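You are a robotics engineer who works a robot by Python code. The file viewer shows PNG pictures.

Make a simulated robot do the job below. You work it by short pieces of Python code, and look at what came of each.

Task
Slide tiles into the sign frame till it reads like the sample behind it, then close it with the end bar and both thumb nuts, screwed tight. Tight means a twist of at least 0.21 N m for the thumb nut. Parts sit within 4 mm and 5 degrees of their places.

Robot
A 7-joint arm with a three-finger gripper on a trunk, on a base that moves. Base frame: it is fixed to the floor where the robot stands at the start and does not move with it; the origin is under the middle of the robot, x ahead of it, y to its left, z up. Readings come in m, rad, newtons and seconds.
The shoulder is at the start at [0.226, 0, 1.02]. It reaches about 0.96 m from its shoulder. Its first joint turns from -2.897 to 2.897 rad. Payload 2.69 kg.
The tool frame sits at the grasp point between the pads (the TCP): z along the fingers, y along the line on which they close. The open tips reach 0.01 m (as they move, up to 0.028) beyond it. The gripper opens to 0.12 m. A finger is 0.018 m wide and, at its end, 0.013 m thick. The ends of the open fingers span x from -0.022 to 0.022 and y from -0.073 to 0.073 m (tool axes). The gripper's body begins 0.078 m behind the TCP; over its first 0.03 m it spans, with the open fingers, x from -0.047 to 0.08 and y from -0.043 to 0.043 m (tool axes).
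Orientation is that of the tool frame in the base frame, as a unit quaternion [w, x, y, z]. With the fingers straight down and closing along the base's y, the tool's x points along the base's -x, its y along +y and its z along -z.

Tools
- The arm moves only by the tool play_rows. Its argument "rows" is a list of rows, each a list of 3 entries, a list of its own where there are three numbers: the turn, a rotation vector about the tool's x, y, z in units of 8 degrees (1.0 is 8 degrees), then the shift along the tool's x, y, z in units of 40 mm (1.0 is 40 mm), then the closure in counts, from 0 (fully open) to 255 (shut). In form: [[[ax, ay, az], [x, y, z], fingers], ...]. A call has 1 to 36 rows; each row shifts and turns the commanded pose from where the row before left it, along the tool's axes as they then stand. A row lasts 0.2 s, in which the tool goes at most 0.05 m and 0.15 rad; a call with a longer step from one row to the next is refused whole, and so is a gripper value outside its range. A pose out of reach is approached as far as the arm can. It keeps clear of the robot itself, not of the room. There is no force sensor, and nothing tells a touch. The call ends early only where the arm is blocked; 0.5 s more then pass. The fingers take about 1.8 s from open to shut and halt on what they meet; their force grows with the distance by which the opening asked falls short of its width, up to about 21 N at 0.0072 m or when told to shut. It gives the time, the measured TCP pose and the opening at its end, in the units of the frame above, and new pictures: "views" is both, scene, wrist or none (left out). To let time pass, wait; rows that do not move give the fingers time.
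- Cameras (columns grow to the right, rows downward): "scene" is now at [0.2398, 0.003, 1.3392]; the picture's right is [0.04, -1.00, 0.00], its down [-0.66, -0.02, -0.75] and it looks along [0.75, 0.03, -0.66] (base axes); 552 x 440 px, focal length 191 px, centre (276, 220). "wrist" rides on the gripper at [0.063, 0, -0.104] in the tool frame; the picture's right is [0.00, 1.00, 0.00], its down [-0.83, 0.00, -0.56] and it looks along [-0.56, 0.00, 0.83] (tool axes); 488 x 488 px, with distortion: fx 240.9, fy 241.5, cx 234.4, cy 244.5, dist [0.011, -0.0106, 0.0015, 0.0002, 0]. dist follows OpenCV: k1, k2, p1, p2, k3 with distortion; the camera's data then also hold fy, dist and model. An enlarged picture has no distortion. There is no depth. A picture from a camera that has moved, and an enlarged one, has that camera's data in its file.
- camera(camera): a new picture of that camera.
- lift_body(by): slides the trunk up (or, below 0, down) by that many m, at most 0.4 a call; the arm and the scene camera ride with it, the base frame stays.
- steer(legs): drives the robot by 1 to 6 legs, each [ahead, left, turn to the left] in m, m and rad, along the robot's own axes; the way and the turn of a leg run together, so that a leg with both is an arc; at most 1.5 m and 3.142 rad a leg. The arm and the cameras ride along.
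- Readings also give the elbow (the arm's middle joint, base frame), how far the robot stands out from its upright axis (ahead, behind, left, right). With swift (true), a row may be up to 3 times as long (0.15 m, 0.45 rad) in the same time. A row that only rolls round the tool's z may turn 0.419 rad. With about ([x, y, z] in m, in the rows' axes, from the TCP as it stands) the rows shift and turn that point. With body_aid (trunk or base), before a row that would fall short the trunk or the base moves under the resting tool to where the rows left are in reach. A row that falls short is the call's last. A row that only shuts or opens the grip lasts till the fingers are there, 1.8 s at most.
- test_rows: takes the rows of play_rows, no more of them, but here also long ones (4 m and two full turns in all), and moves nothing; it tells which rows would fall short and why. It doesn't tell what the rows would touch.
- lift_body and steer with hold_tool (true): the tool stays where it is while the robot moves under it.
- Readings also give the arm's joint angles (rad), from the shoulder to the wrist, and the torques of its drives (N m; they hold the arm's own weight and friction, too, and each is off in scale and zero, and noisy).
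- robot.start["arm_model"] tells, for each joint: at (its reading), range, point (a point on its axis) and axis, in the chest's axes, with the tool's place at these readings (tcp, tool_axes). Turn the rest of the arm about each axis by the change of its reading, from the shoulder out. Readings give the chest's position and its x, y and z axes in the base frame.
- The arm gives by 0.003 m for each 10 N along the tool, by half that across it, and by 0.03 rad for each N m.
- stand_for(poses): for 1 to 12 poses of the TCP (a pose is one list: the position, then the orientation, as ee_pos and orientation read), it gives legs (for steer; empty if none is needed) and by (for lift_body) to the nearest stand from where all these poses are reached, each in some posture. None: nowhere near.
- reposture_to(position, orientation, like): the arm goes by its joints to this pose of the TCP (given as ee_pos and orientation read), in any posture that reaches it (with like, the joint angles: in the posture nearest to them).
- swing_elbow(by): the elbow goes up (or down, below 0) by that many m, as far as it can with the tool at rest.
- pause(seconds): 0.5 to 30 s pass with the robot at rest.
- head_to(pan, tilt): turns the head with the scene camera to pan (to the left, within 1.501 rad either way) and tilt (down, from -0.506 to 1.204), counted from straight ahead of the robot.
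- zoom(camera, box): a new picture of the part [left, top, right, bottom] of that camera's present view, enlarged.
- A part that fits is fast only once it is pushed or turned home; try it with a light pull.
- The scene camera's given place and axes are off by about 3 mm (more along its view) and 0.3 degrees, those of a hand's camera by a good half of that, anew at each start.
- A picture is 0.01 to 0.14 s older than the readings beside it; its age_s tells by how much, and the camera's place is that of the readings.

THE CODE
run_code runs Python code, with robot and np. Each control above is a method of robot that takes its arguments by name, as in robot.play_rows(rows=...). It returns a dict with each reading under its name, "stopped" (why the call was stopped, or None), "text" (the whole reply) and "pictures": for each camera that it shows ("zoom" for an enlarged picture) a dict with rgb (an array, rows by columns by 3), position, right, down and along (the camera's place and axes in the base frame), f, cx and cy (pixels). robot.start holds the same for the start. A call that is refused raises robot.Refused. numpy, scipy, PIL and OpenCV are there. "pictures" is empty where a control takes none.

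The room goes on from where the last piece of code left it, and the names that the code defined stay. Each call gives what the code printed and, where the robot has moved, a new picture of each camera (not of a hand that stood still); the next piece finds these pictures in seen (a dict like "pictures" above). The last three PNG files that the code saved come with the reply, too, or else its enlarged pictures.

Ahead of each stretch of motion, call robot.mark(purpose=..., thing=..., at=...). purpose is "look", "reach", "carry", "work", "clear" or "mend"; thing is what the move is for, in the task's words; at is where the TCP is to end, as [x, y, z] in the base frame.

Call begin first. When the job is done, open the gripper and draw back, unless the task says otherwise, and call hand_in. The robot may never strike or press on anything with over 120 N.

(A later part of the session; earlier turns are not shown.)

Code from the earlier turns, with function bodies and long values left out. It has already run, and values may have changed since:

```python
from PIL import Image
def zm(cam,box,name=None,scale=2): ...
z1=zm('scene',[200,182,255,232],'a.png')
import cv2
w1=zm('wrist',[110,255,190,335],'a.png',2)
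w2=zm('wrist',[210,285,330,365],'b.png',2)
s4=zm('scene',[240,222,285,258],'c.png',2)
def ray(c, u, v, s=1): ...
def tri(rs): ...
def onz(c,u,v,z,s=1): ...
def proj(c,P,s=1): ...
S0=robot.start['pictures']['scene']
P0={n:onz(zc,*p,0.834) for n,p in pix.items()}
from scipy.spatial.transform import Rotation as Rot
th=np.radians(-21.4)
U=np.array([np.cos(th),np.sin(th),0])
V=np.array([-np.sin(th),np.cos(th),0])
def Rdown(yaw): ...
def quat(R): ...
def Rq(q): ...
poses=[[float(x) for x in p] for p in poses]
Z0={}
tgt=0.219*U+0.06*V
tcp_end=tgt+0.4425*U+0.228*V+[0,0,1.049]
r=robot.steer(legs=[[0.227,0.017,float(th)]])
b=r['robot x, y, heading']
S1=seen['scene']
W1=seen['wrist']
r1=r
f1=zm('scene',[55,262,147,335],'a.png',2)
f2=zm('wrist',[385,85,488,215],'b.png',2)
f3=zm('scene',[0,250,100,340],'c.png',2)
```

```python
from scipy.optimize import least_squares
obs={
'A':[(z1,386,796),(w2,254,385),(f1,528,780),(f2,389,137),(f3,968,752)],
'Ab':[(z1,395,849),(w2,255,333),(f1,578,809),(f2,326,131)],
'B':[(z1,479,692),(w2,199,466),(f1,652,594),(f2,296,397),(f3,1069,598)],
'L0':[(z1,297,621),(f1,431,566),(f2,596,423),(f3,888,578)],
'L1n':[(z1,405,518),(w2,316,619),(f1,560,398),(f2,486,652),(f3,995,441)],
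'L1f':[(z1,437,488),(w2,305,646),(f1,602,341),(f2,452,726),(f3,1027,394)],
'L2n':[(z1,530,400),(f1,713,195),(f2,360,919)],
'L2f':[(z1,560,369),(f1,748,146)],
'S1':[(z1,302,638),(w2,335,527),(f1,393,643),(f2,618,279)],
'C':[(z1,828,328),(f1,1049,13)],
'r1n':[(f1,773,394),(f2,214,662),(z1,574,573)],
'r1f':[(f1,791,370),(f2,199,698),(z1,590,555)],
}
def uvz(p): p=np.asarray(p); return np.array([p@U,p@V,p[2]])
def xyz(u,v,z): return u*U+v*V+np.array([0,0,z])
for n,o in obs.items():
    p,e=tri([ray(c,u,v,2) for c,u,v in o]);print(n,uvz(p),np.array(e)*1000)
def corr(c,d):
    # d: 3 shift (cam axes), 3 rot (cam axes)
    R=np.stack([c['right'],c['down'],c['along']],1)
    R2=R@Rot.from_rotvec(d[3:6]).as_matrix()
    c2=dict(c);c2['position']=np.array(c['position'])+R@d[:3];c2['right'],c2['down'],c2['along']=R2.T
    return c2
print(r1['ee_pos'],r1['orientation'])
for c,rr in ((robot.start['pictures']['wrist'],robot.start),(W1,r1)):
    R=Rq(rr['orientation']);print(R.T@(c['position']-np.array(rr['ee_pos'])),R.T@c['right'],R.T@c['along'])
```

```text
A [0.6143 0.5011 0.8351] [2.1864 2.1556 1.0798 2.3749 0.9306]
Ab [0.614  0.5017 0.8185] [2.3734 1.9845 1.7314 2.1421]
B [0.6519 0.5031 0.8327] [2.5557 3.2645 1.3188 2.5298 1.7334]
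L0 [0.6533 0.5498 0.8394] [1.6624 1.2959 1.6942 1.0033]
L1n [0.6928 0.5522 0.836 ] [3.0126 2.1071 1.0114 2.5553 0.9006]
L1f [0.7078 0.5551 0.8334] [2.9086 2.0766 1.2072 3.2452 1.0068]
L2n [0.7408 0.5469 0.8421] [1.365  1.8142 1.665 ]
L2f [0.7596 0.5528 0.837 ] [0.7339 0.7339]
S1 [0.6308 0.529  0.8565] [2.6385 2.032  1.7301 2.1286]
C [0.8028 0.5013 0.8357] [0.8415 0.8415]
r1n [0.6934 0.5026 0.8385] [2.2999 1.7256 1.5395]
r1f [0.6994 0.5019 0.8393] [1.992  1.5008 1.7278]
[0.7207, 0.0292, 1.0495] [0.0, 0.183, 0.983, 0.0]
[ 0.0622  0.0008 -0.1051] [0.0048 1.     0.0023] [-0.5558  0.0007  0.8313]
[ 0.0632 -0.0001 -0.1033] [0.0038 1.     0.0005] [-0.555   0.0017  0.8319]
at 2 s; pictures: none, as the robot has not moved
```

```python
st0=(z1,w2,w1,s4)
def is0(c): return any(c is x for x in st0)
def isw(c): return c['rgb'].shape[0]==488
for n,o in obs.items():
    out=[]
    for sel in (lambda c:is0(c),lambda c:not is0(c),lambda c:isw(c),lambda c:not isw(c)):
        rs=[ray(c,u,v,2) for c,u,v in o if sel(c) and c is not f3]
        if len(rs)>=2:
            p,e=tri(rs);out.append(f"{uvz(p)} {e[0]*1000:.1f}")
        else: out.append('-')
    print(n,' | '.join(out))
g1=zm('wrist',[220,70,300,150],'a.png',2)
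g2=zm('scene',[152,308,200,346],'b.png',2)
```

```text
A [0.6206 0.5059 0.8284] 1.5 | [0.6118 0.4924 0.8458] 0.5 | [0.6122 0.5014 0.8341] 0.6 | [0.6146 0.4992 0.8379] 0.4
Ab [0.6187 0.5057 0.8136] 1.7 | [0.612  0.4931 0.829 ] 0.8 | [0.6122 0.5021 0.8174] 0.7 | [0.6155 0.5014 0.8196] 1.0
B [0.6553 0.5054 0.8288] 2.8 | [0.6476 0.4925 0.8465] 0.8 | [0.6495 0.5029 0.8309] 0.6 | [0.6525 0.5022 0.8353] 0.6
L0 - | [0.6499 0.5388 0.8509] 0.4 | - | [0.6566 0.555  0.8347] 0.8
L1n [0.6998 0.5574 0.8304] 2.1 | [0.6853 0.5356 0.8538] 0.6 | [0.6906 0.5522 0.8349] 0.3 | [0.6925 0.5498 0.8399] 1.0
L1f [0.717  0.5616 0.8262] 1.6 | [0.6971 0.5331 0.8568] 0.8 | [0.7051 0.5549 0.8327] 0.9 | [0.7075 0.5522 0.8374] 0.8
L2n - | [0.7325 0.5315 0.8583] 1.2 | - | [0.7458 0.5522 0.8371] 0.7
L2f - | - | - | [0.7596 0.5528 0.837 ] 0.7
S1 [0.6358 0.5332 0.8521] 2.0 | [0.6276 0.5167 0.8696] 0.5 | [0.629  0.5292 0.8553] 0.3 | [0.6324 0.5289 0.8578] 1.0
C - | - | - | [0.8028 0.5013 0.8357] 0.8
r1n - | [0.689  0.4925 0.8505] 1.4 | - | [0.6992 0.509  0.8316] 0.8
r1f - | [0.696  0.4941 0.848 ] 1.2 | - | [0.7043 0.5074 0.8335] 1.1
at 2 s; pictures: a.png, b.png
```

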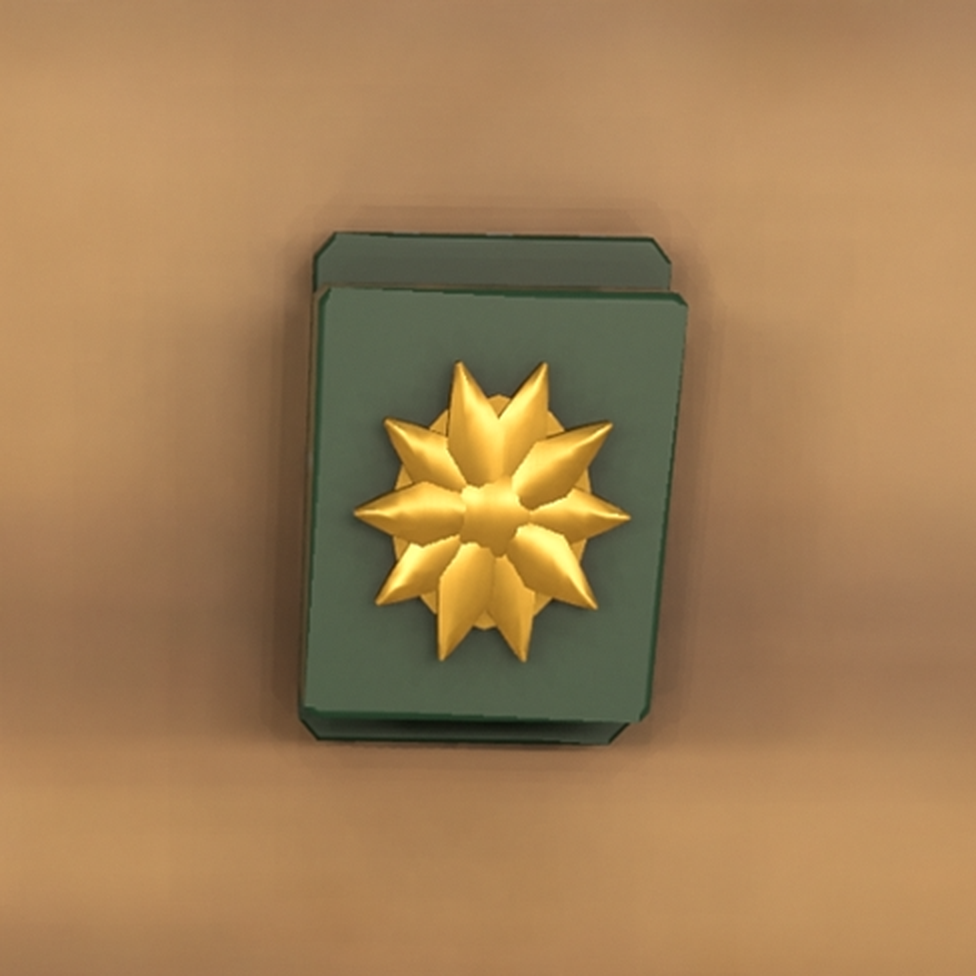

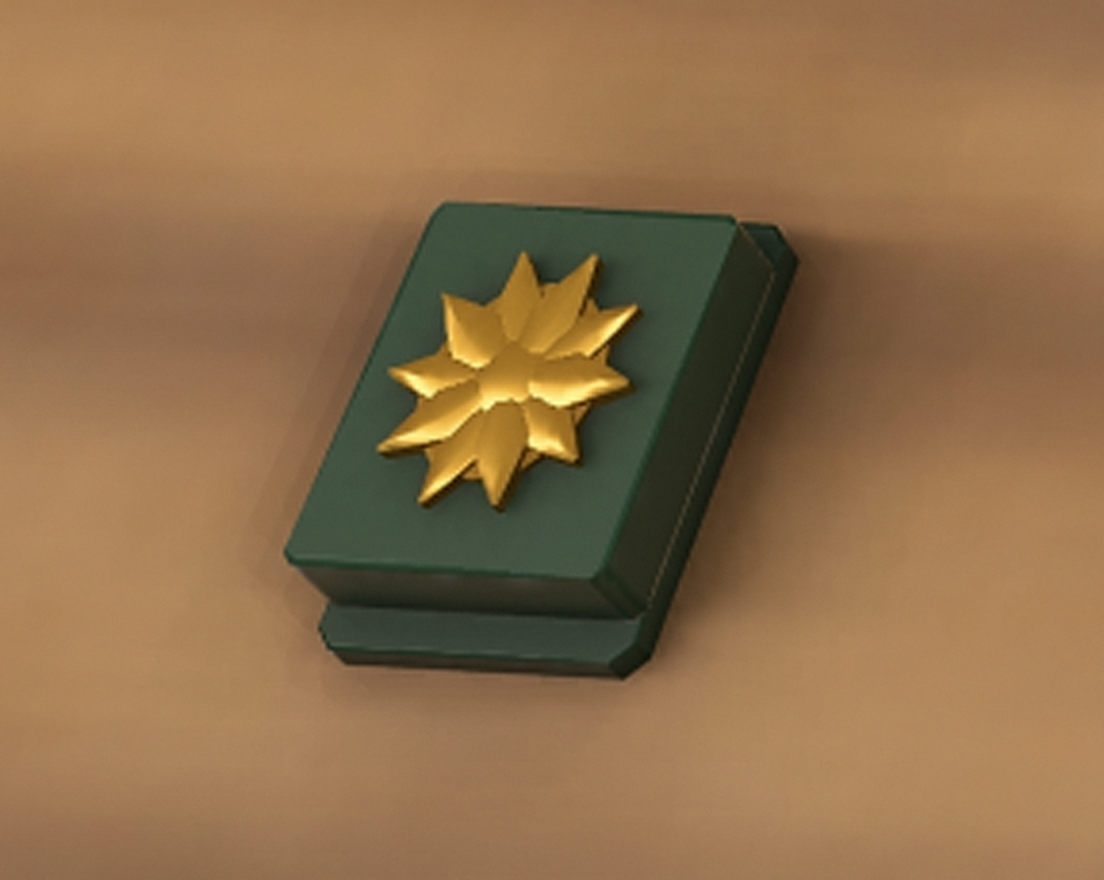

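```python
from scipy.spatial import ConvexHull
from scipy import ndimage as ndi
from PIL import ImageDraw
T=np.stack([U,V,[0,0,1.]],0)   # base -> table axes
def tcam(c):
    c2=dict(c)
    for k in ('position','right','down','along'): c2[k]=T@np.array(c[k],float)
    # orthonormalise
    R=np.stack([c2['right'],c2['down'],c2['along']],1);u_,_,vt=np.linalg.svd(R);R=u_@vt
    c2['right'],c2['down'],c2['along']=R.T
    return c2
def Rz(a): return np.array([[np.cos(a),-np.sin(a),0],[np.sin(a),np.cos(a),0],[0,0,1]])
DIM=dict(w=0.033,l=0.036,h=0.019,lf=0.043,hf=0.0045,c=0.001,cf=0.0022)
def octa(a,b,c,z): 
    return [(a,b-c,z),(a-c,b,z),(-a+c,b,z),(-a,b-c,z),(-a,-b+c,z),(-a+c,-b,z),(a-c,-b,z),(a,-b+c,z)]
def tile_pts(D):
    return np.array(octa(D['l']/2,D['w']/2,D['c'],D['h'])+octa(D['l']/2,D['w']/2,D['c'],D['hf'])+octa(D['lf']/2,D['w']/2,D['cf'],D['hf'])+octa(D['lf']/2,D['w']/2,D['cf'],0))
def place(P,pose): return P@Rz(pose[3]).T+np.array(pose[:3])
def sil_samples(c,P,step=4):
    uv=proj(c,P);out=[]
    hulls=[ConvexHull(uv[:16]),ConvexHull(uv[16:])]
    for k,hl in enumerate(hulls):
        idx=hl.vertices+16*k;oth=hulls[1-k]
        cen=uv[idx].mean(0)
        for i,j in zip(idx,np.roll(idx,-1)):
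            L=np.linalg.norm(uv[j]-uv[i])
            if L<5: continue
            n=np.array([uv[j,1]-uv[i,1],uv[i,0]-uv[j,0]])/L
            if n@(uv[i]-cen)<0:n=-n
            m=max(1,int((L-4)/step))
            for t in (2+(np.arange(m)+.5)/m*(L-4))/L:
                p=uv[i]*(1-t)+uv[j]*t
                if (oth.equations[:,:2]@p+oth.equations[:,2]).max()<-0.3: continue
                out.append((i,j,t,n[0],n[1]))
    return np.array(out)
def samp3(P,S): 
    i=S[:,0].astype(int);j=S[:,1].astype(int);t=S[:,2:3];return P[i]*(1-t)+P[j]*t
def search_tile(c,P,rng,step=4):
    S=sil_samples(c,P,step);p=proj(c,samp3(P,S));n=S[:,3:5]
    im=c['rgb'].astype(float);H,W=im.shape[:2]
    if '_R' not in c: c['_R']=ndi.gaussian_filter(im[...,0],0.8);c['_G']=ndi.gaussian_filter(im[...,1],0.8);c['_B']=ndi.gaussian_filter(im[...,2],0.8)
    s=np.arange(-rng-4,rng+4.01,0.25)
    X=p[:,0:1]+n[:,0:1]*s;Y=p[:,1:2]+n[:,1:2]*s
    ok=(X.min(1)>0)&(X.max(1)<W-1)&(Y.min(1)>0)&(Y.max(1)<H-1)
    R=ndi.map_coordinates(c['_R'],[Y,X],order=1);G=ndi.map_coordinates(c['_G'],[Y,X],order=1);B=ndi.map_coordinates(c['_B'],[Y,X],order=1)
    F=R-G
    g=np.gradient(F,axis=1);g=ndi.gaussian_filter1d(g,2,axis=1)
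    ins=np.roll(F,12,1);outs=np.roll(F,-12,1);Bo=np.roll(B,-12,1);Go=np.roll(G,-12,1)
    sc=g*((ins<2)&(outs>8)&(Bo<0.85*Go));sc[:,:16]=0;sc[:,-16:]=0
    k=sc.argmax(1);ar=np.arange(len(k));ok&=sc[ar,k]>0.6
    d=np.zeros(len(k))
    for a in ar:
        lo=max(k[a]-10,0);w_=np.clip(g[a,lo:k[a]+11],0,None)**2;d[a]=(w_*s[lo:k[a]+11]).sum()/(w_.sum()+1e-9)
    return S[ok],(p+n*d[:,None])[ok]
def fit_tile(c,pose,rngs=(25,12,6,3),freez=False,D=None):
    P0_=tile_pts(D or DIM);pose=np.array(pose,float)
    for rng in rngs:
        S,q=search_tile(c,place(P0_,pose),rng)
        if len(S)<10: return pose,None,None,99
        X=samp3(P0_,S)
        def res(x):
            ps=[x[0],x[1],x[3] if freez else pose[2],x[2]]
            return ((proj(c,place(X,ps))-q)*S[:,3:5]).sum(1)
        x0=[pose[0],pose[1],pose[3]]+([pose[2]] if freez else [])
        so=least_squares(res,x0,loss='cauchy',f_scale=max(rng/4,0.7),x_scale=[1e-3,1e-3,0.03]+([1e-3] if freez else []))
        x=so.x;pose=np.array([x[0],x[1],x[3] if freez else pose[2],x[2]])
    return pose,S,q,float(np.median(np.abs(so.fun)))
def zoom_at(cam,cfull,p,half):
    uv=proj(cfull,p)[0];H,W=cfull['rgb'].shape[:2]
    hx=half*W/H;hy=half
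    x=np.clip(uv[0],hx,W-hx);y=np.clip(uv[1],hy,H-hy)
    return tcam(robot.zoom(camera=cam,box=[int(round(x-hx)),int(round(y-hy)),int(round(x+hx)),int(round(y+hy))])['pictures']['zoom'])
def draw_tile(c,pose,size=200,half=None,D=None):
    P=place(tile_pts(D or DIM),pose);uv=proj(c,P);cen=uv.mean(0);half=half or np.abs(uv-cen).max()*1.25
    s=size/(2*half)
    M=np.array([[s,0,size/2-s*cen[0]],[0,s,size/2-s*cen[1]]]);im=cv2.warpAffine(c['rgb'],M,(size,size),flags=cv2.INTER_CUBIC)
    q=(uv-cen)*s+size/2
    for a in (0,16,24):
        cv2.polylines(im,[np.round(q[a:a+8]*16).astype(np.int32)],True,(255,0,0) if a==0 else (0,200,255),1,cv2.LINE_AA,4)
    return im
def sheet(ims,name,cols=6):
    h,w=ims[0].shape[:2];rows=(len(ims)+cols-1)//cols;o=np.zeros((rows*h,cols*w,3),np.uint8)
    for i,m in enumerate(ims): o[i//cols*h:(i//cols+1)*h,i%cols*w:(i%cols+1)*w]=m
    Image.fromarray(o).save(name)
TIL=[n for n in P0 if not n.startswith(('nut','bar'))]
tS1=tcam(S1);tW1=tcam(W1)
def green_init(c,pose):
    # shift the start pose so the model's outline centres on the nearest green blob
    im=c['rgb'].astype(int);m=ndi.binary_fill_holes(ndi.binary_closing((im[...,1]-im[...,0]>2),iterations=2));lab,n=ndi.label(m)
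    P=place(tile_pts(DIM),pose);uv=proj(c,P);cen=(uv.min(0)+uv.max(0))/2;best=None
    for k,sl in enumerate(ndi.find_objects(lab)):
        if (lab[sl]==k+1).sum()<0.25*ConvexHull(uv).volume: continue
        cc=np.array([(sl[1].start+sl[1].stop-1)/2,(sl[0].start+sl[0].stop-1)/2]);d=np.linalg.norm(cc-cen)
        if best is None or d<best[0]: best=(d,cc)
    if best is None: return np.array(pose)
    zc_=pose[2]+0.009
    return np.array(pose)+np.r_[onz(c,*best[1],zc_)-onz(c,*cen,zc_),0]
def fit_multi(c,pose,yaws=(-0.3,-0.1,0.1,0.3),rngs=(10,5,3)):
    best=None
    for y in yaws:
        p=green_init(c,[pose[0],pose[1],pose[2],y]);o=fit_tile(c,p,rngs)
        if o[1] is None: continue
        sc=o[3]/len(o[1])
        if best is None or sc<best[0]: best=(sc,o)
    return best[1] if best else None
VIEWS=[];ims=[];TP={}
for n in TIL:
    if n in('R',): continue
    p=uvz(P0[n]);c=zoom_at('scene',tS1,p,25)
    o=fit_multi(c,[p[0],p[1],0.816,0])
    if o is None: print(n,'fail');continue
    TP[n]=o[0];VIEWS.append(['s1',n,c,o]);ims.append(draw_tile(c,o[0]));print(n,o[0],len(o[1]),round(o[3],2))
sheet(ims,'a.png')
```

```text
L [ 1.0885  0.4297  0.816  -0.0387] 60 0.34
B [ 1.0355  0.23    0.816  -0.0308] 47 0.2
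C1 [ 1.0847  0.0419  0.816  -0.0659] 59 0.2
A1 [ 1.1177 -0.0561  0.816   0.0227] 51 0.26
n5 [ 1.1083 -0.1343  0.816   0.0728] 40 0.16
n3 [ 0.9158  0.3432  0.816  -0.1402] 80 0.44
U [ 0.7796  0.4541  0.816  -0.0628] 105 0.31
st1 [0.7941 0.3867 0.816  0.0551] 97 0.49
E [ 0.8181  0.3385  0.816  -0.4403] 13 1.02
N [ 0.8532  0.25    0.816  -0.114 ] 82 0.27
n7 [ 0.8148  0.1824  0.816  -0.2461] 91 0.31
A2 [0.9052 0.1038 0.816  0.0267] 73 0.25
S [ 0.9858 -0.0682  0.816   0.0434] 55 0.12
C2 [ 1.0094 -0.1342  0.816   0.066 ] 60 0.2
T [ 0.9149 -0.0714  0.816  -0.0295] 56 0.13
st2 [ 0.6278  0.3197  0.816  -0.0047] 135 0.49
G [ 0.6552  0.1846  0.816  -0.0277] 104 0.56
n2 [0.6949 0.1071 0.816  0.0546] 139 0.41
D [ 0.6393  0.0155  0.816  -0.4003] 129 0.72
n4 [ 0.7284 -0.1293  0.816   0.055 ] 106 0.37
at 2 s; pictures: a.png
```

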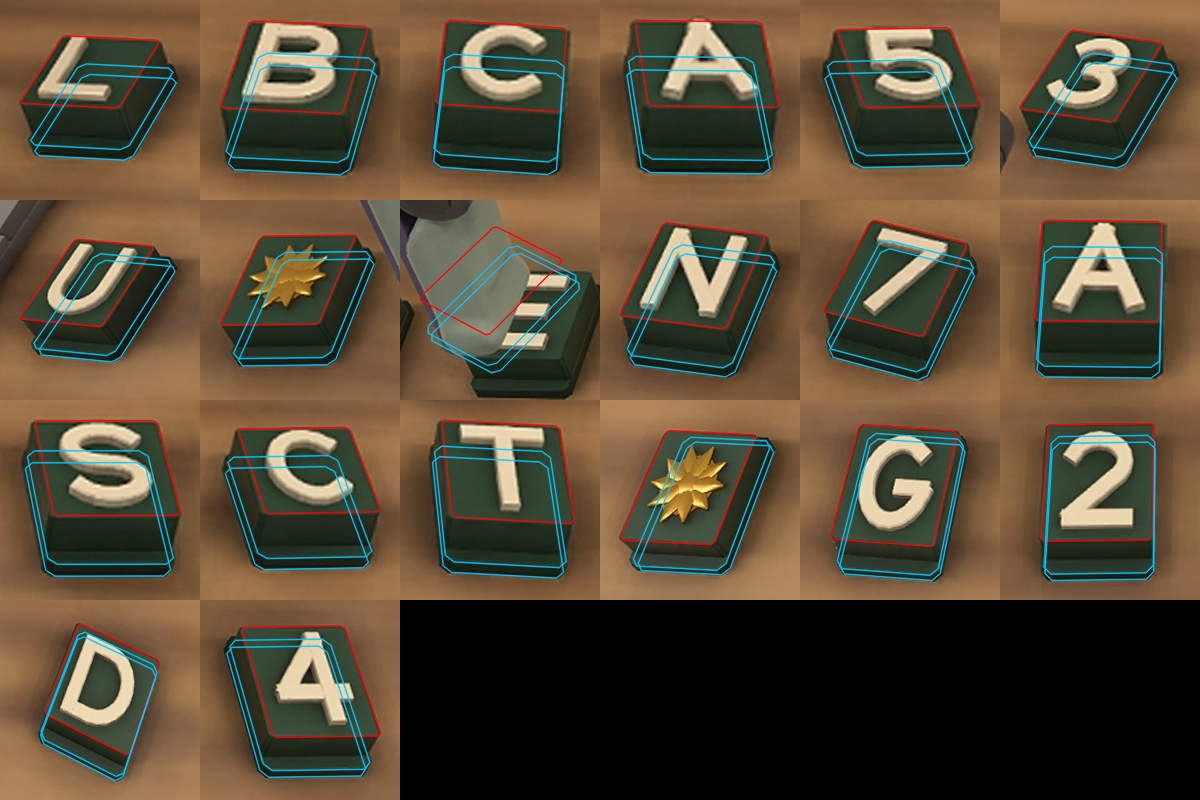

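```python
VIEWS=[v for v in VIEWS if v[1]!='E'];TP['E']=np.array([0.805,0.322,0.816,0.0]);TP['R']=np.array([0.922,0.722,0.816,0])
ims=[]
def addview(tag,n,c,yaws=None):
    o=fit_multi(c,TP[n],yaws=yaws or (TP[n][3],),rngs=(16,8,4))
    if o is None: print(tag,n,'fail');return
    VIEWS.append([tag,n,c,o]);ims.append(draw_tile(c,o[0],150));print(tag,n,o[0]-TP[n],len(o[1]),round(o[3],2))
for n in ['st2','G','n2','n7','N','E','st1','n3','A2','B','L','C1']:
    addview('w1',n,zoom_at('wrist',tW1,TP[n][:3]+[0,0,.01],40))
addview('w0','st2',tcam(w1))
tZ0={k:tcam(v) for k,v in Z0.items()}
for n in TP:
    for k,c in tZ0.items():
        uv=proj(c,TP[n][:3]+[0,0,.01])[0]
        if 45<uv[0]<507 and 45<uv[1]<395:
            addview('s0',n,c,yaws=(-.2,0,.2) if n in 'RE' else None);break
sheet(ims,'a.png',8)
```

```text
w1 st2 [-0.0039  0.0002  0.     -0.0028] 187 0.71
w1 G [-0.0027 -0.0008  0.     -0.0022] 189 0.32
w1 n2 [-0.0037  0.0004  0.      0.0048] 171 0.77
w1 n7 [-0.005  -0.0006  0.      0.0006] 128 0.67
w1 N [-0.0055 -0.0003  0.     -0.0003] 114 0.71
w1 E [-0.0054 -0.0016  0.      0.0111] 128 0.64
w1 st1 [-0.0049 -0.0009  0.      0.0028] 107 0.66
w1 n3 [-0.0062 -0.0008  0.      0.0025] 82 0.64
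w1 A2 [-0.0057  0.0001  0.     -0.0021] 107 0.61
w1 B [-0.0075 -0.0009  0.      0.0064] 76 0.26
w1 L [-0.0089 -0.0022  0.     -0.0016] 69 0.44
w1 C1 [-0.0077  0.0007  0.      0.0096] 74 0.45
w0 st2 [-0.0023 -0.      0.      0.0141] 106 0.79
s0 L [ 0.0041  0.0021  0.     -0.015 ] 24 0.29
s0 B [ 0.0036  0.0013  0.     -0.0038] 22 0.12
s0 C1 [ 0.0034 -0.0001  0.     -0.0304] 34 0.42
s0 A1 [0.0036 0.0006 0.     0.0126] 31 0.24
s0 n5 [0.0032 0.0008 0.     0.0222] 27 0.3
s0 n3 [ 0.0032  0.0016  0.     -0.0164] 28 0.24
s0 U [0.0026 0.002  0.     0.0013] 34 0.27
s0 st1 [ 0.0027  0.0017  0.     -0.0025] 34 0.27
s0 E [0.0023 0.0006 0.     0.0131] 24 0.27
s0 N [ 0.0027  0.0011  0.     -0.0072] 28 0.24
s0 n7 [ 0.0026  0.0007  0.     -0.0171] 35 0.32
s0 A2 [ 0.0027  0.0004  0.     -0.0105] 41 0.69
s0 S [0.0032 0.0007 0.     0.0209] 29 0.28
s0 C2 [0.0029 0.0007 0.     0.0084] 30 0.28
s0 T [0.0027 0.0008 0.     0.0096] 31 0.17
s0 st2 [ 0.0017  0.0017  0.     -0.0089] 50 0.36
s0 G [0.0019 0.001  0.     0.0065] 50 0.19
s0 n2 [ 0.002   0.0013  0.     -0.0021] 50 0.54
s0 D [0.0021 0.0014 0.     0.0131] 56 0.24
s0 n4 [0.002  0.0005 0.     0.001 ] 51 0.22
s0 R [0.0005 0.0003 0.     0.0156] 21 0.21
at 2 s; pictures: a.png
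```

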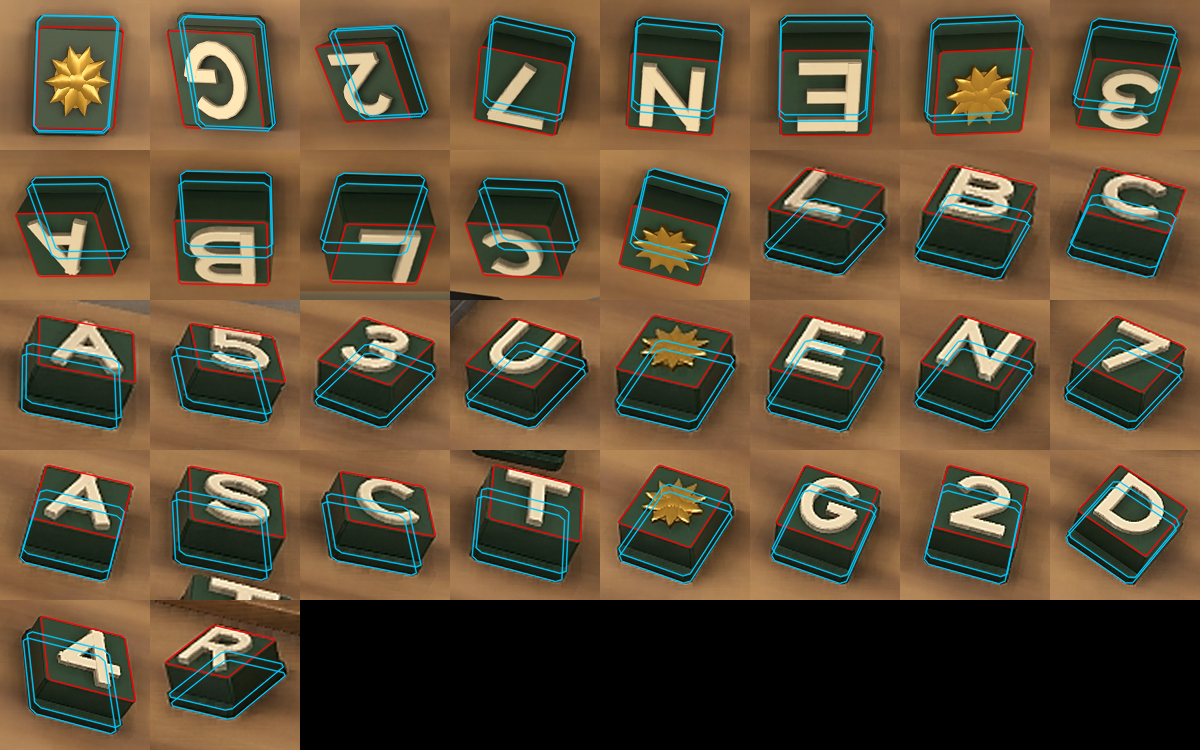

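```python
from scipy.sparse import lil_matrix
CAL=dict(s=np.zeros(6),w=np.zeros(6))
def basecorr(c,b,piv=np.array([0.,0,0])):
    R=Rz(b[2]);c2=dict(c);c2['position']=R@(c['position']-piv)+piv+[b[0],b[1],0]
    for k in ('right','down','along'): c2[k]=R@c[k]
    return c2
names=list(TP);dk=['w','l','h','lf','hf'];fn=list(obs)
fobs=[(n,('w' if isw(c) else 's')+('0' if is0(c) else '1'),tcam(c),u,v) for n,o in obs.items() for c,u,v in o]
def unpack(x):
    D=dict(DIM);D.update(zip(dk,x[16:21]))
    return dict(s=x[0:6],w=x[6:12]),x[12:15],x[15],D,x[21:21+3*len(names)].reshape(-1,3),x[21+3*len(names):].reshape(-1,3)
def getc(tag,c,cal,b):
    c=corr(c,cal[tag[0]])
    return basecorr(c,b) if tag[1]=='0' else c
def resBA(x,bs=0.001):
    cal,b,z,D,tp,fp=unpack(x);Pm=tile_pts(D);out=[]
    for tag,n,c,o in VIEWS:
        t=tp[names.index(n)];S,q=o[1],o[2]
        out.append(((proj(getc(tag,c,cal,b),place(samp3(Pm,S),[t[0],t[1],z,t[2]]))-q)*S[:,3:5]).sum(1)/0.5*np.sqrt(8/len(S)))
    for n,tag,c,u,v in fobs:
        out.append((proj(getc(tag,c,cal,b),fp[fn.index(n)],2)[0]-[u,v])/3)
    out+= [cal['s']/[.002,.002,.004,.004,.004,.004],cal['w']/[.0012,.0012,.002,.0025,.0025,.0025],b/bs]
    return np.concatenate(out)
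x0=np.r_[np.zeros(15),0.816,[DIM[k] for k in dk],np.array([[TP[n][0],TP[n][1],TP[n][3]] for n in names]).ravel(),np.array([uvz(tri([ray(c,u,v,2) for c,u,v in obs[n]])[0]) for n in fn]).ravel()]
for bs in (0.0002,0.004):
    so=least_squares(resBA,x0,args=(bs,),loss='soft_l1',x_scale=1e-3,max_nfev=25)
    cal,b,z,D,tp,fp=unpack(so.x);print('bs',bs,'cost',so.cost,cal,b,z,{k:round(v,5) for k,v in D.items()})
    sd=np.sqrt(np.diag(np.linalg.inv(so.jac.T@so.jac)));print('sd',sd[:21])
    for n,p in zip(fn,fp): print(n,p)
```

```text
bs 0.0002 cost 402.0049473777342 {'s': array([-0.0014,  0.0001,  0.0001, -0.0042, -0.    ,  0.0005]), 'w': array([ 0.    , -0.    , -0.0003, -0.0033,  0.0019,  0.0023])} [-0. -0.  0.] 0.8173488531413134 {'w': np.float64(0.03374), 'l': np.float64(0.03594), 'h': np.float64(0.01802), 'lf': np.float64(0.04386), 'hf': np.float64(0.0049), 'c': 0.001, 'cf': 0.0022}
sd [0.0008 0.0011 0.0014 0.0004 0.0011 0.001  0.0011 0.001  0.0017 0.0004 0.0009 0.0012 0.0002 0.0002 0.0002 0.0017 0.0001 0.0001 0.0001 0.0001 0.0002]
A [0.6131 0.5021 0.8347]
Ab [0.6134 0.503  0.8175]
B [0.6506 0.5039 0.8328]
L0 [0.6543 0.5561 0.833 ]
L1n [0.6916 0.5528 0.8361]
L1f [0.7061 0.5548 0.8341]
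L2n [0.7446 0.5545 0.8338]
L2f [0.7581 0.5546 0.834 ]
S1 [0.6302 0.5301 0.8561]
C [0.8015 0.5032 0.8322]
r1n [0.6958 0.5089 0.8307]
r1f [0.7021 0.5083 0.8313]
bs 0.004 cost 400.66908390462385 {'s': array([ 0.001 , -0.0002, -0.0021, -0.0042, -0.0004,  0.0002]), 'w': array([ 0.0005, -0.    ,  0.0004, -0.0034,  0.0023,  0.0019])} [-0.004   0.0005  0.    ] 0.8124563401208305 {'w': np.float64(0.03417), 'l': np.float64(0.03639), 'h': np.float64(0.01826), 'lf': np.float64(0.04441), 'hf': np.float64(0.00497), 'c': 0.001, 'cf': 0.0022}
sd [0.0019 0.0011 0.0026 0.0005 0.0019 0.0017 0.0013 0.0011 0.0019 0.0004 0.0015 0.0022 0.0029 0.0011 0.0002 0.0038 0.0003 0.0003 0.0002 0.0004 0.0002]
A [0.6136 0.5053 0.8301]
Ab [0.6139 0.5062 0.8126]
B [0.6516 0.5072 0.8281]
L0 [0.6553 0.56   0.8283]
L1n [0.6931 0.5567 0.8314]
L1f [0.7077 0.5588 0.8294]
L2n [0.7467 0.5584 0.8291]
L2f [0.7604 0.5586 0.8293]
S1 [0.6309 0.5336 0.8517]
C [0.8044 0.5065 0.8275]
r1n [0.6974 0.5122 0.8259]
r1f [0.7037 0.5116 0.8266]
at 2 s; pictures: none, as the robot has not moved
```

```python
so=least_squares(resBA,x0,args=(0.001,),loss='soft_l1',x_scale=1e-3,max_nfev=25)
cal,b,ZT,D,tp,fp=unpack(so.x);CAL=cal;DIM.update(D);print(ZT,cal,b)
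for n,t in zip(names,tp): TP[n]=np.array([t[0],t[1],ZT,t[2]])
FP=dict(zip(fn,fp))
F0=np.diag([-1.,1,-1])
def Rt(yaw): return Rz(yaw)@F0
def meas(r):
    return T@np.array(r['ee_pos']),T@Rq(r['orientation'])
def yaw_of(R): 
    M=R@F0; return np.arctan2(M[1,0]-M[0,1],M[0,0]+M[1,1])
def bez_path(pts,rad):
    pts=[np.array(p,float) for p in pts];out=[pts[0]]
    for i in range(1,len(pts)-1):
        a,b_,c=pts[i-1],pts[i],pts[i+1];r_=rad[i-1] if hasattr(rad,'__len__') else rad
        la=np.linalg.norm(a-b_);lc=np.linalg.norm(c-b_)
        p0=b_+(a-b_)/la*min(r_,la*(0.5 if i>1 else 0.8));p2=b_+(c-b_)/lc*min(r_,lc*(0.5 if i<len(pts)-2 else 0.8))
        for t in np.linspace(0,1,16): out.append((1-t)**2*p0+2*t*(1-t)*b_+t*t*p2)
    out.append(pts[-1]);return np.array(out)
def timed(path,vmax=0.046,acc=0.016,v0=0.008,v1=0.004,nmin=1):
    # positions row by row; speeds in m per row
    s=np.r_[0,np.cumsum(np.linalg.norm(np.diff(path,axis=0),axis=1))];L=s[-1]
    if L<1e-7: return np.repeat(path[-1:],nmin,0),np.arange(1,nmin+1)/nmin
    g=np.linspace(0,L,400);v=np.minimum(vmax,np.minimum(np.sqrt(v0**2+2*acc*g),np.sqrt(v1**2+2*acc*(L-g))))
    t=np.r_[0,np.cumsum(np.diff(g)/((v[1:]+v[:-1])/2))];n=max(int(np.ceil(t[-1])),nmin)
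    ss=np.interp(np.arange(1,n+1)/n*t[-1],t,g)
    return np.stack([np.interp(ss,s,path[:,k]) for k in range(3)],1),ss/L
class Plan:
    def __init__(s,p,R,g): s.p=np.array(p,float);s.R=np.array(R);s.g=g;s.rows=[]
    def step(s,p,R,g):
        tu=Rot.from_matrix(s.R.T@R).as_rotvec()/np.radians(8);sh=s.R.T@(p-s.p)/0.04
        s.rows.append([[float(x) for x in tu],[float(x) for x in sh],int(round(g))]);s.p=np.array(p);s.R=R;s.g=g
    def go(s,pts,R=None,g=None,rad=0.04,span=(0,1),gat=0.0,**kw):
        R=s.R if R is None else R;g=s.g if g is None else g;R0=s.R;g0=s.g
        rv=Rot.from_matrix(R0.T@R).as_rotvec();ang=np.linalg.norm(rv)
        P,fr=timed(bez_path([s.p]+list(pts),rad),nmin=max(kw.pop('nmin',1),int(np.ceil(ang/0.11))),**kw)
        n=len(P)
        for i,(p,f) in enumerate(zip(P,fr)):
            a=np.clip(((i+1)/n-span[0])/(span[1]-span[0]),0,1)
            s.step(p,R0@Rot.from_rotvec(rv*a).as_matrix(),g if f>=gat else g0)
        return s
    def grip(s,g,n=1):
        for _ in range(n): s.step(s.p,s.R,g)
        return s
LOG=[]
def play(pl,views='none'):
    global last,CMD
    assert len(pl.rows)<=36,len(pl.rows)
    r=robot.play_rows(rows=pl.rows,views=views);last=r;CMD=(pl.p.copy(),pl.R.copy(),pl.g)
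    p,R=meas(r);LOG.append((r,CMD))
    print(f"t={r['time']} rows={len(pl.rows)} stop={r['stopped']} p={p} err={(p-pl.p)*1000} rot={Rot.from_matrix(R@pl.R.T).as_rotvec()} w={r['gripper_width']} tq={r['joint torques']}")
    return r
def plan(): return Plan(*CMD)
def mark(purpose,thing,p): robot.mark(purpose=purpose,thing=thing,at=[float(x) for x in T.T@np.array(p[:3])])
CMD=(*meas(r1),0);print(CMD)
t=TP['C1'];print(t)
pl=plan().go([[t[0],t[1],0.905]],Rt(t[3]),g=140)
print(len(pl.rows),robot.test_rows(rows=pl.rows)['text'])
```

```text
0.8164298769352575 {'s': array([-0.0009,  0.    , -0.0001, -0.0042, -0.0003,  0.0002]), 'w': array([ 0.0001,  0.    , -0.0001, -0.0033,  0.0022,  0.002 ])} [-0.0008 -0.0001  0.    ]
(array([0.6604, 0.2902, 1.0495]), array([[-1.    , -0.0054,  0.    ],
       [-0.0054,  1.    ,  0.    ],
       [ 0.    ,  0.    , -1.    ]]), 0)
[ 1.0793  0.0426  0.8164 -0.0687]
14 every row is in reach
at 2 s; pictures: scene, wrist
```

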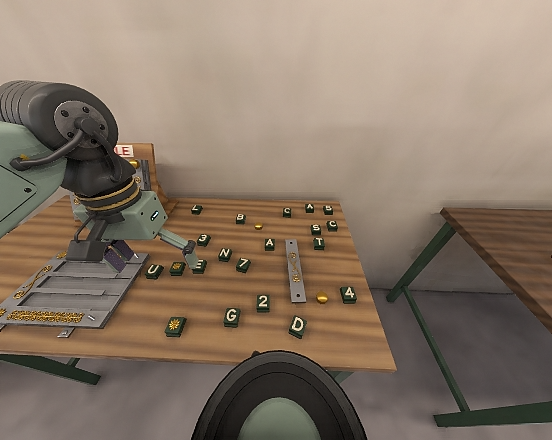

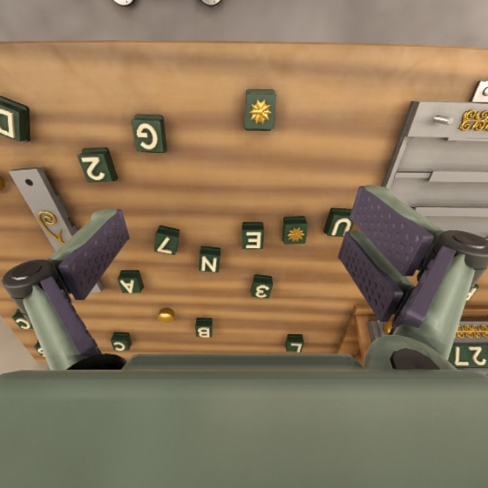

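```python
mark('reach','tile C',[t[0],t[1],0.855])
r=play(pl);print(r['text'])
```

```text
t=5.3 rows=14 stop=None p=[1.0802 0.0411 0.9052] err=[ 0.8697 -1.5351  0.2   ] rot=[0.004  0.0006 0.0008] w=0.0536 tq=[-1.21, 21.99, -8.89, -1.73, 0.06, 0.1, -0.14]
time: 5.3
ee_pos: [1.0207, -0.3559, 0.9052]
orientation: [0.0, 0.219, 0.976, 0.002]
gripper_width: 0.0536
joint angles: [-0.539, 1.803, 1.592, 1.124, -1.789, -1.655, -0.52]
joint torques: [-1.21, 21.99, -8.89, -1.73, 0.06, 0.1, -0.14]
elbow: [0.7864, -0.0824, 1.1041]
joints allow a turn about the tool's z of: [3.491, -2.618]
trunk travel left (down, up): [-0.597, 0.016]
robot x, y, heading: [0.2264, -0.025, -0.367]
stands out: [0.912, 0.306, 0.306, 0.306]
chest position: [0.341, -0.0708, 1.0219]
chest axes: [[0.9329, -0.3602, 0.0], [0.3602, 0.9329, 0.0], [0.0, 0.0, 1.0]]
head pan, tilt: [0.035, 0.726]
at 5 s; pictures: scene, wrist
```

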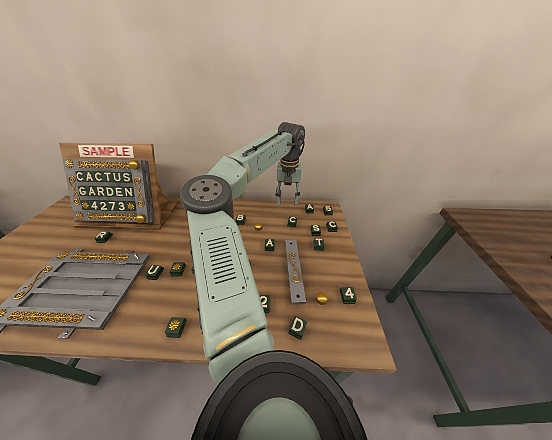

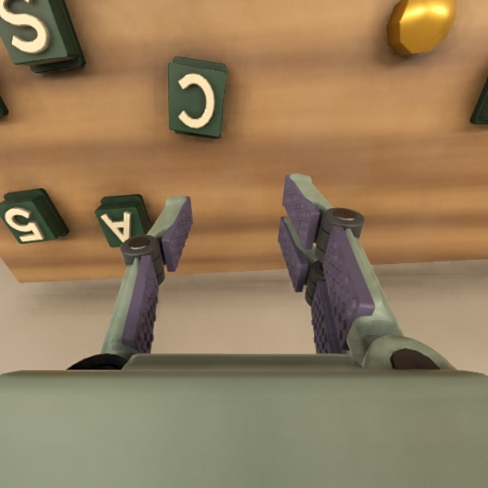

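```python
def cams(): 
    return tcam(robot.camera(camera='scene')['pictures']['scene']),tcam(robot.camera(camera='wrist')['pictures']['wrist'])
S2=tcam(seen['scene']);W2=tcam(seen['wrist']);r2=last
p,R=meas(last);print('cam in tool',R.T@(W2['position']-p),R.T@W2['right'],R.T@W2['along'])
pc=onz(corr(W2,CAL['w']),197,100,ZT+0.018);print(pc)
ims=[]
cw=zoom_at('wrist',W2,pc,55);o=fit_multi(corr(cw,CAL['w']),[pc[0],pc[1],ZT,0],rngs=(25,12,6,3));print('C1',o[0],len(o[1]),o[3]);ims.append(draw_tile(corr(cw,CAL['w']),o[0],400))
o2=fit_tile(corr(cw,CAL['w']),o[0],(4,3),freez=True);print(o2[0],o2[3])
TP['C1old']=TP['C1'];TP['C1']=o[0]
sheet(ims,'b.png',1);ims=[]
CHK={}
for n in TP:
    if n in('C1old',):continue
    c=zoom_at('scene',S2,TP[n][:3],25);cc=corr(c,CAL['s']);o=fit_tile(cc,TP[n],(8,4))
    ims.append(draw_tile(cc,TP[n],150));CHK[n]=(c,o)
    print(n,(o[0]-TP[n])*1000,None if o[1] is None else len(o[1]),round(o[3],2))
sheet(ims,'a.png',7)
```

```text
cam in tool [ 0.0639  0.001  -0.1043] [0.0075 1.     0.0057] [-0.5541 -0.0006  0.8324]
[1.024  0.0224 0.8344]
C1 [ 1.0249  0.0214  0.8164 -0.1923] 262 0.3671633683492773
[ 1.0248  0.0214  0.8162 -0.1923] 0.23825610163733707
L [0. 0. 0. 0.] None 99
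B [-0.0361  0.2828  0.      8.2597] 42 0.08
C1 [ 1.6312 -0.3451  0.      3.0518] 63 0.19
A1 [ 0.0512  0.1967  0.     16.1858] 53 0.18
n5 [-0.2302  0.253   0.      1.5816] 43 0.06
n3 [0. 0. 0. 0.] None 99
U [ 0.0086  0.0288  0.     -0.3721] 106 0.12
st1 [-0.0101  0.0415  0.     -1.409 ] 98 0.12
E [-0.122  -0.0213  0.     -5.9698] 15 0.11
N [0. 0. 0. 0.] None 99
n7 [-0.8244 -0.7985  0.     71.5824] 15 0.39
A2 [ 0.0771  0.1092  0.     -2.08  ] 78 0.09
S [0.0537 0.0267 0.     6.0662] 55 0.11
C2 [-0.1985  0.1934  0.     -0.7647] 54 0.06
T [-0.1651  0.2356  0.      3.8219] 53 0.09
st2 [-0.1164 -0.0601  0.      1.0313] 137 0.31
G [0. 0. 0. 0.] None 99
n2 [ 0.0436 -0.1015  0.     -0.029 ] 63 0.16
D [-0.0303 -0.019   0.     -4.6074] 143 0.31
n4 [ 0.0935 -0.0561  0.      0.426 ] 103 0.27
R [ 0.5152 -0.054   0.     -0.3197] 82 0.12
at 5 s; pictures: b.png, a.png
```

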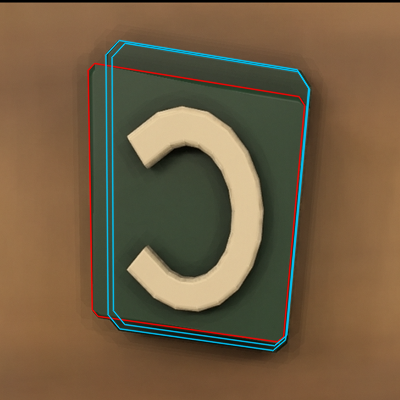

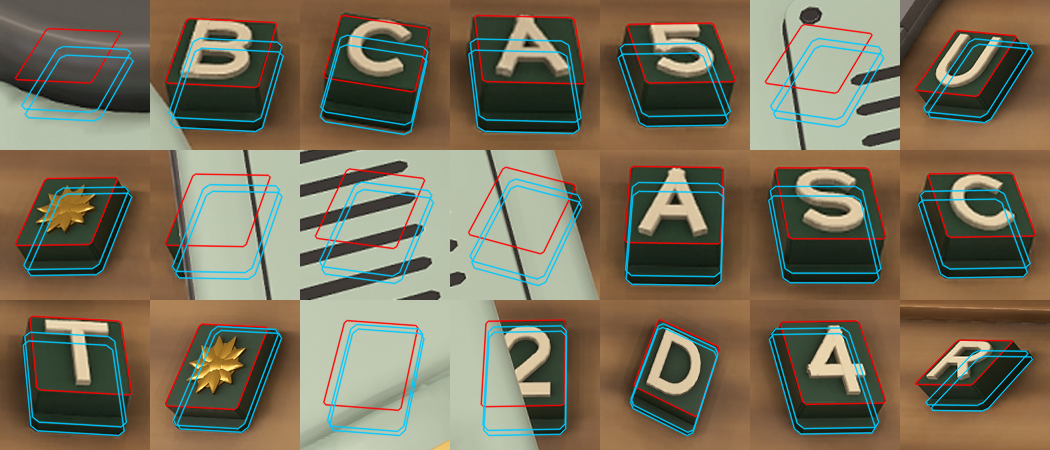

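```python
fa=zm('wrist',[140,160,340,300],'a.png',2)
fb=zm('scene',[268,170,312,210],'b.png',2)
fc=zm('scene',[65,243,157,316],'c.png',2)
fd=zm('scene',[0,243,92,330])
```

```text
at 5 s; pictures: a.png, b.png, c.png
```

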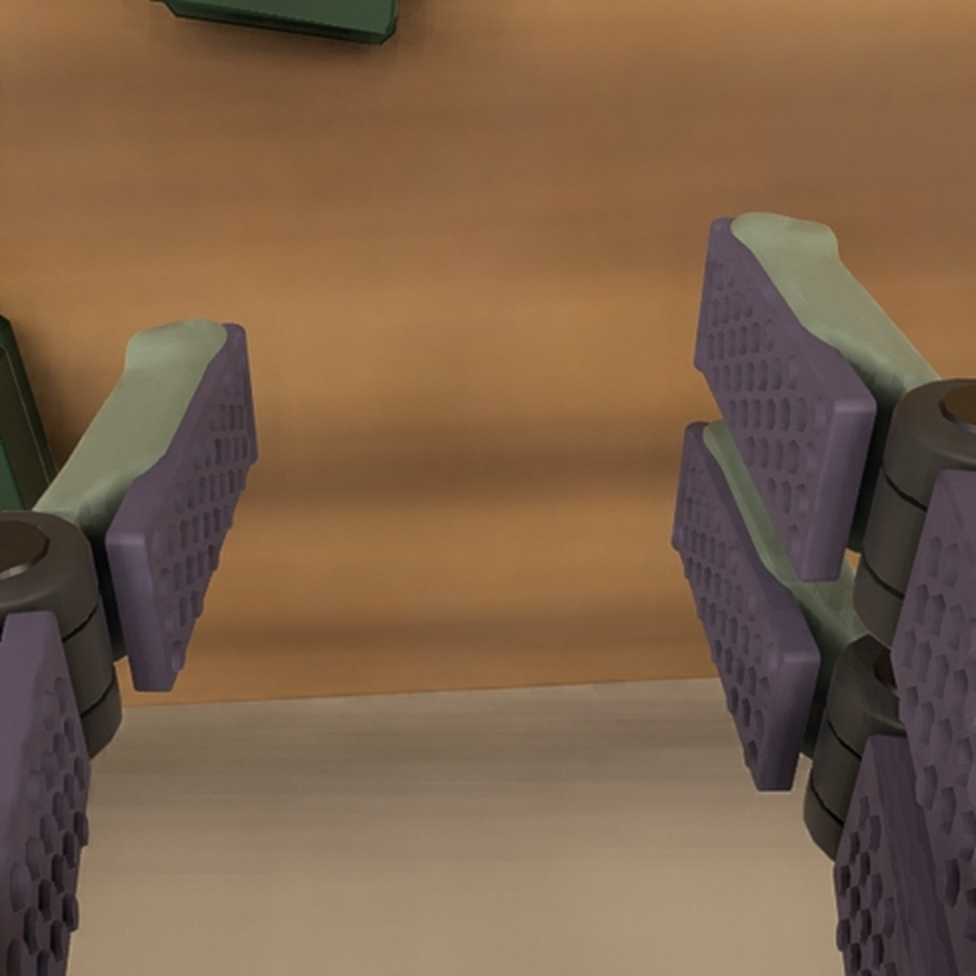

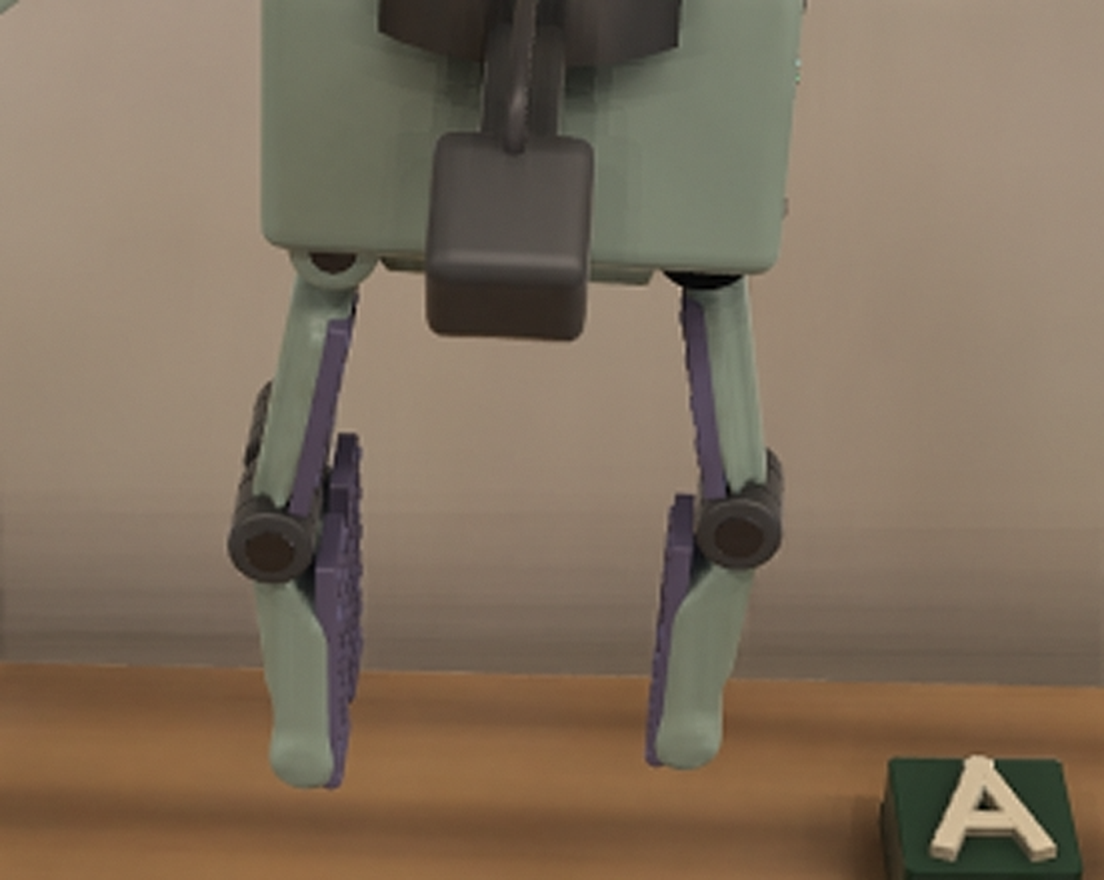

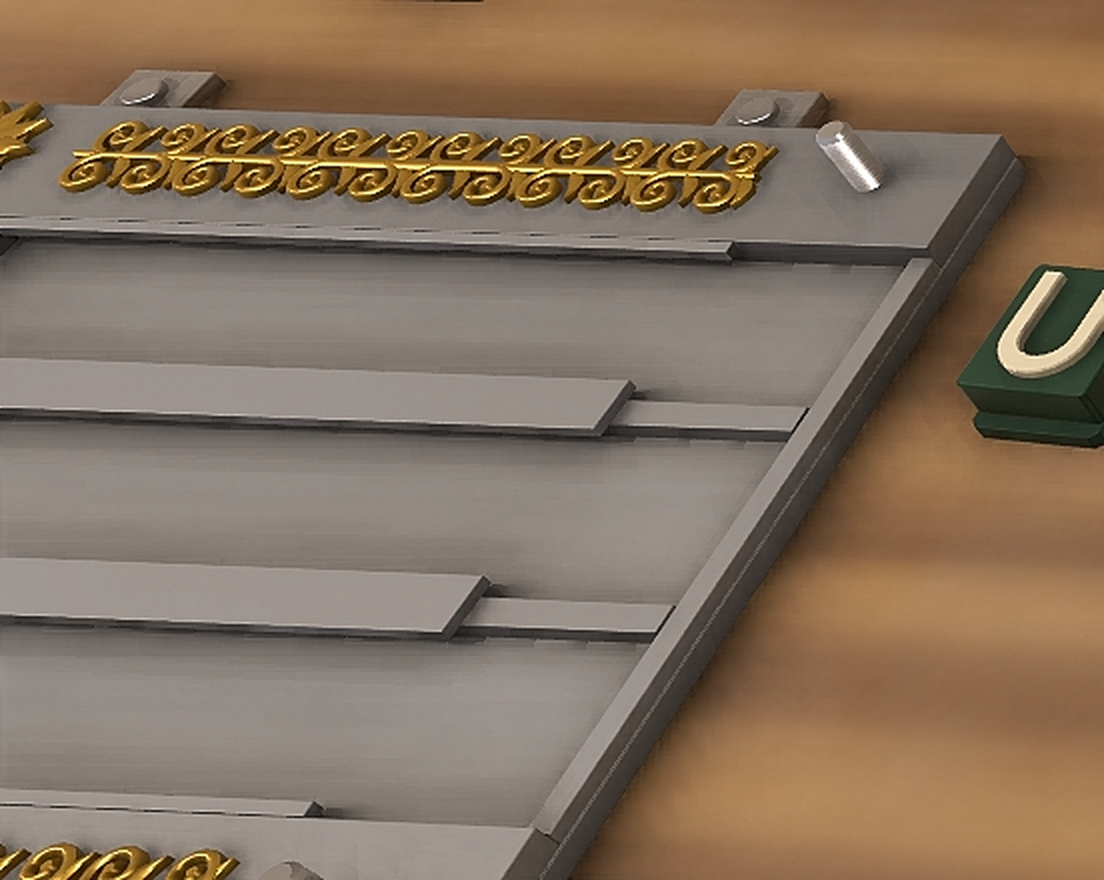

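```python
def camR(c): return np.stack([c['right'],c['down'],c['along']],1)
W0=tcam(robot.start['pictures']['wrist'])
Rtool0=T@np.array(robot.start['arm_model']['tool_axes']).T
u_,_,vt=np.linalg.svd(Rtool0);Rtool0=u_@vt
RCT=Rtool0.T@camR(W0);TCT=np.array([0.063,0.0003,-0.1043])
def tool_from_cam(c):
    R=camR(c)@RCT.T;return c['position']-R@TCT,R
for c,rr in ((W0,robot.start),(tW1,r1),(W2,r2)):
    p,R=tool_from_cam(c);pm,Rm=meas(rr);print(p,(p-pm)*1000,Rot.from_matrix(R@F0).as_rotvec(),Rot.from_matrix(Rm@F0).as_rotvec())
print(CMD[0],yaw_of(CMD[1]))
pt,Rt_=tool_from_cam(W2);ca=corr(tcam(fa),CAL['w'])
for (u,v),y in [((244,326),-1),((257,460),-1),((711,222),1),((696,365),1),((686,427),1),((672,543),1),((143,537),-1),((171,691),-1),((838,407),1),((803,581),1),((783,660),1),((757,790),1)]:
    o,d=ray(ca,u,v,2);o=Rt_.T@(o-pt);d=Rt_.T@d;print((o+d*(y*0.0268-o[1])/d[1])*1000)
cb=corr(tcam(fb),CAL['s'])
for a,b_ in [((244,326),(647,764)),((711,222),(340,787)),((143,537),(672,548)),((838,407),(335,571))]:
    p,e=tri([ray(ca,*a,2),ray(cb,*b_,2)]);print(Rt_.T@(p-pt)*1000,e[0]*1000)
# more close views
for n in ['S','A1','n5']:
    c=zoom_at('wrist',W2,TP[n][:3]+[0,0,.01],50);o=fit_tile(corr(c,CAL['w']),TP[n],(20,10,5,3));print(n,(o[0]-TP[n])*1000,len(o[1]),o[3]);VIEWS.append(['w2',n,c,o])
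```

```text
[0.3293 0.3747 1.0501] [0.6346 0.5733 0.8   ] [-0.0001 -0.      0.3737] [0.002  0.0004 0.3735]
[0.6601 0.2896 1.0484] [-0.2871 -0.5258 -1.066 ] [-0.0003  0.001   0.0046] [0.     0.     0.0054]
[1.0791 0.0415 0.9051] [-1.057   0.3997 -0.0848] [-0.0015  0.003  -0.065 ] [ 0.0039  0.0007 -0.068 ]
[1.0793 0.0426 0.905 ] -0.06874310278360703
[  3.4931 -26.8     37.463 ]
[-15.6552 -26.8     36.6927]
[23.9408 26.8    16.4629]
[ 8.4714 26.8    15.0794]
[ 0.2165 26.8    16.232 ]
[-15.5464  26.8     15.9965]
[  7.3978 -26.8    -18.3716]
[-10.3298 -26.8    -18.0381]
[ 26.3941  26.8    -30.999 ]
[ 11.7474  26.8    -31.0671]
[  3.3462  26.8    -30.1825]
[-11.1975  26.8    -30.2078]
[  6.8226 -25.7738  29.1354] 0.5701200284346272
[20.2511 28.92   28.1242] 0.4235819639728848
[  6.894  -27.3623 -18.009 ] 0.45531131978905026
[ 20.7562  30.4615 -19.2094] 0.5679818349067932
S [-1.6733  0.5152  0.      9.2418] 190 0.2058903038570109
A1 [-0.7985  0.8169  0.     23.0223] 157 0.32074338661311547
n5 [-0.608   0.385   0.      1.5524] 166 0.3518962960104891
at 5 s; pictures: 093_zoom.png, 094_zoom.png, 095_zoom.png
```

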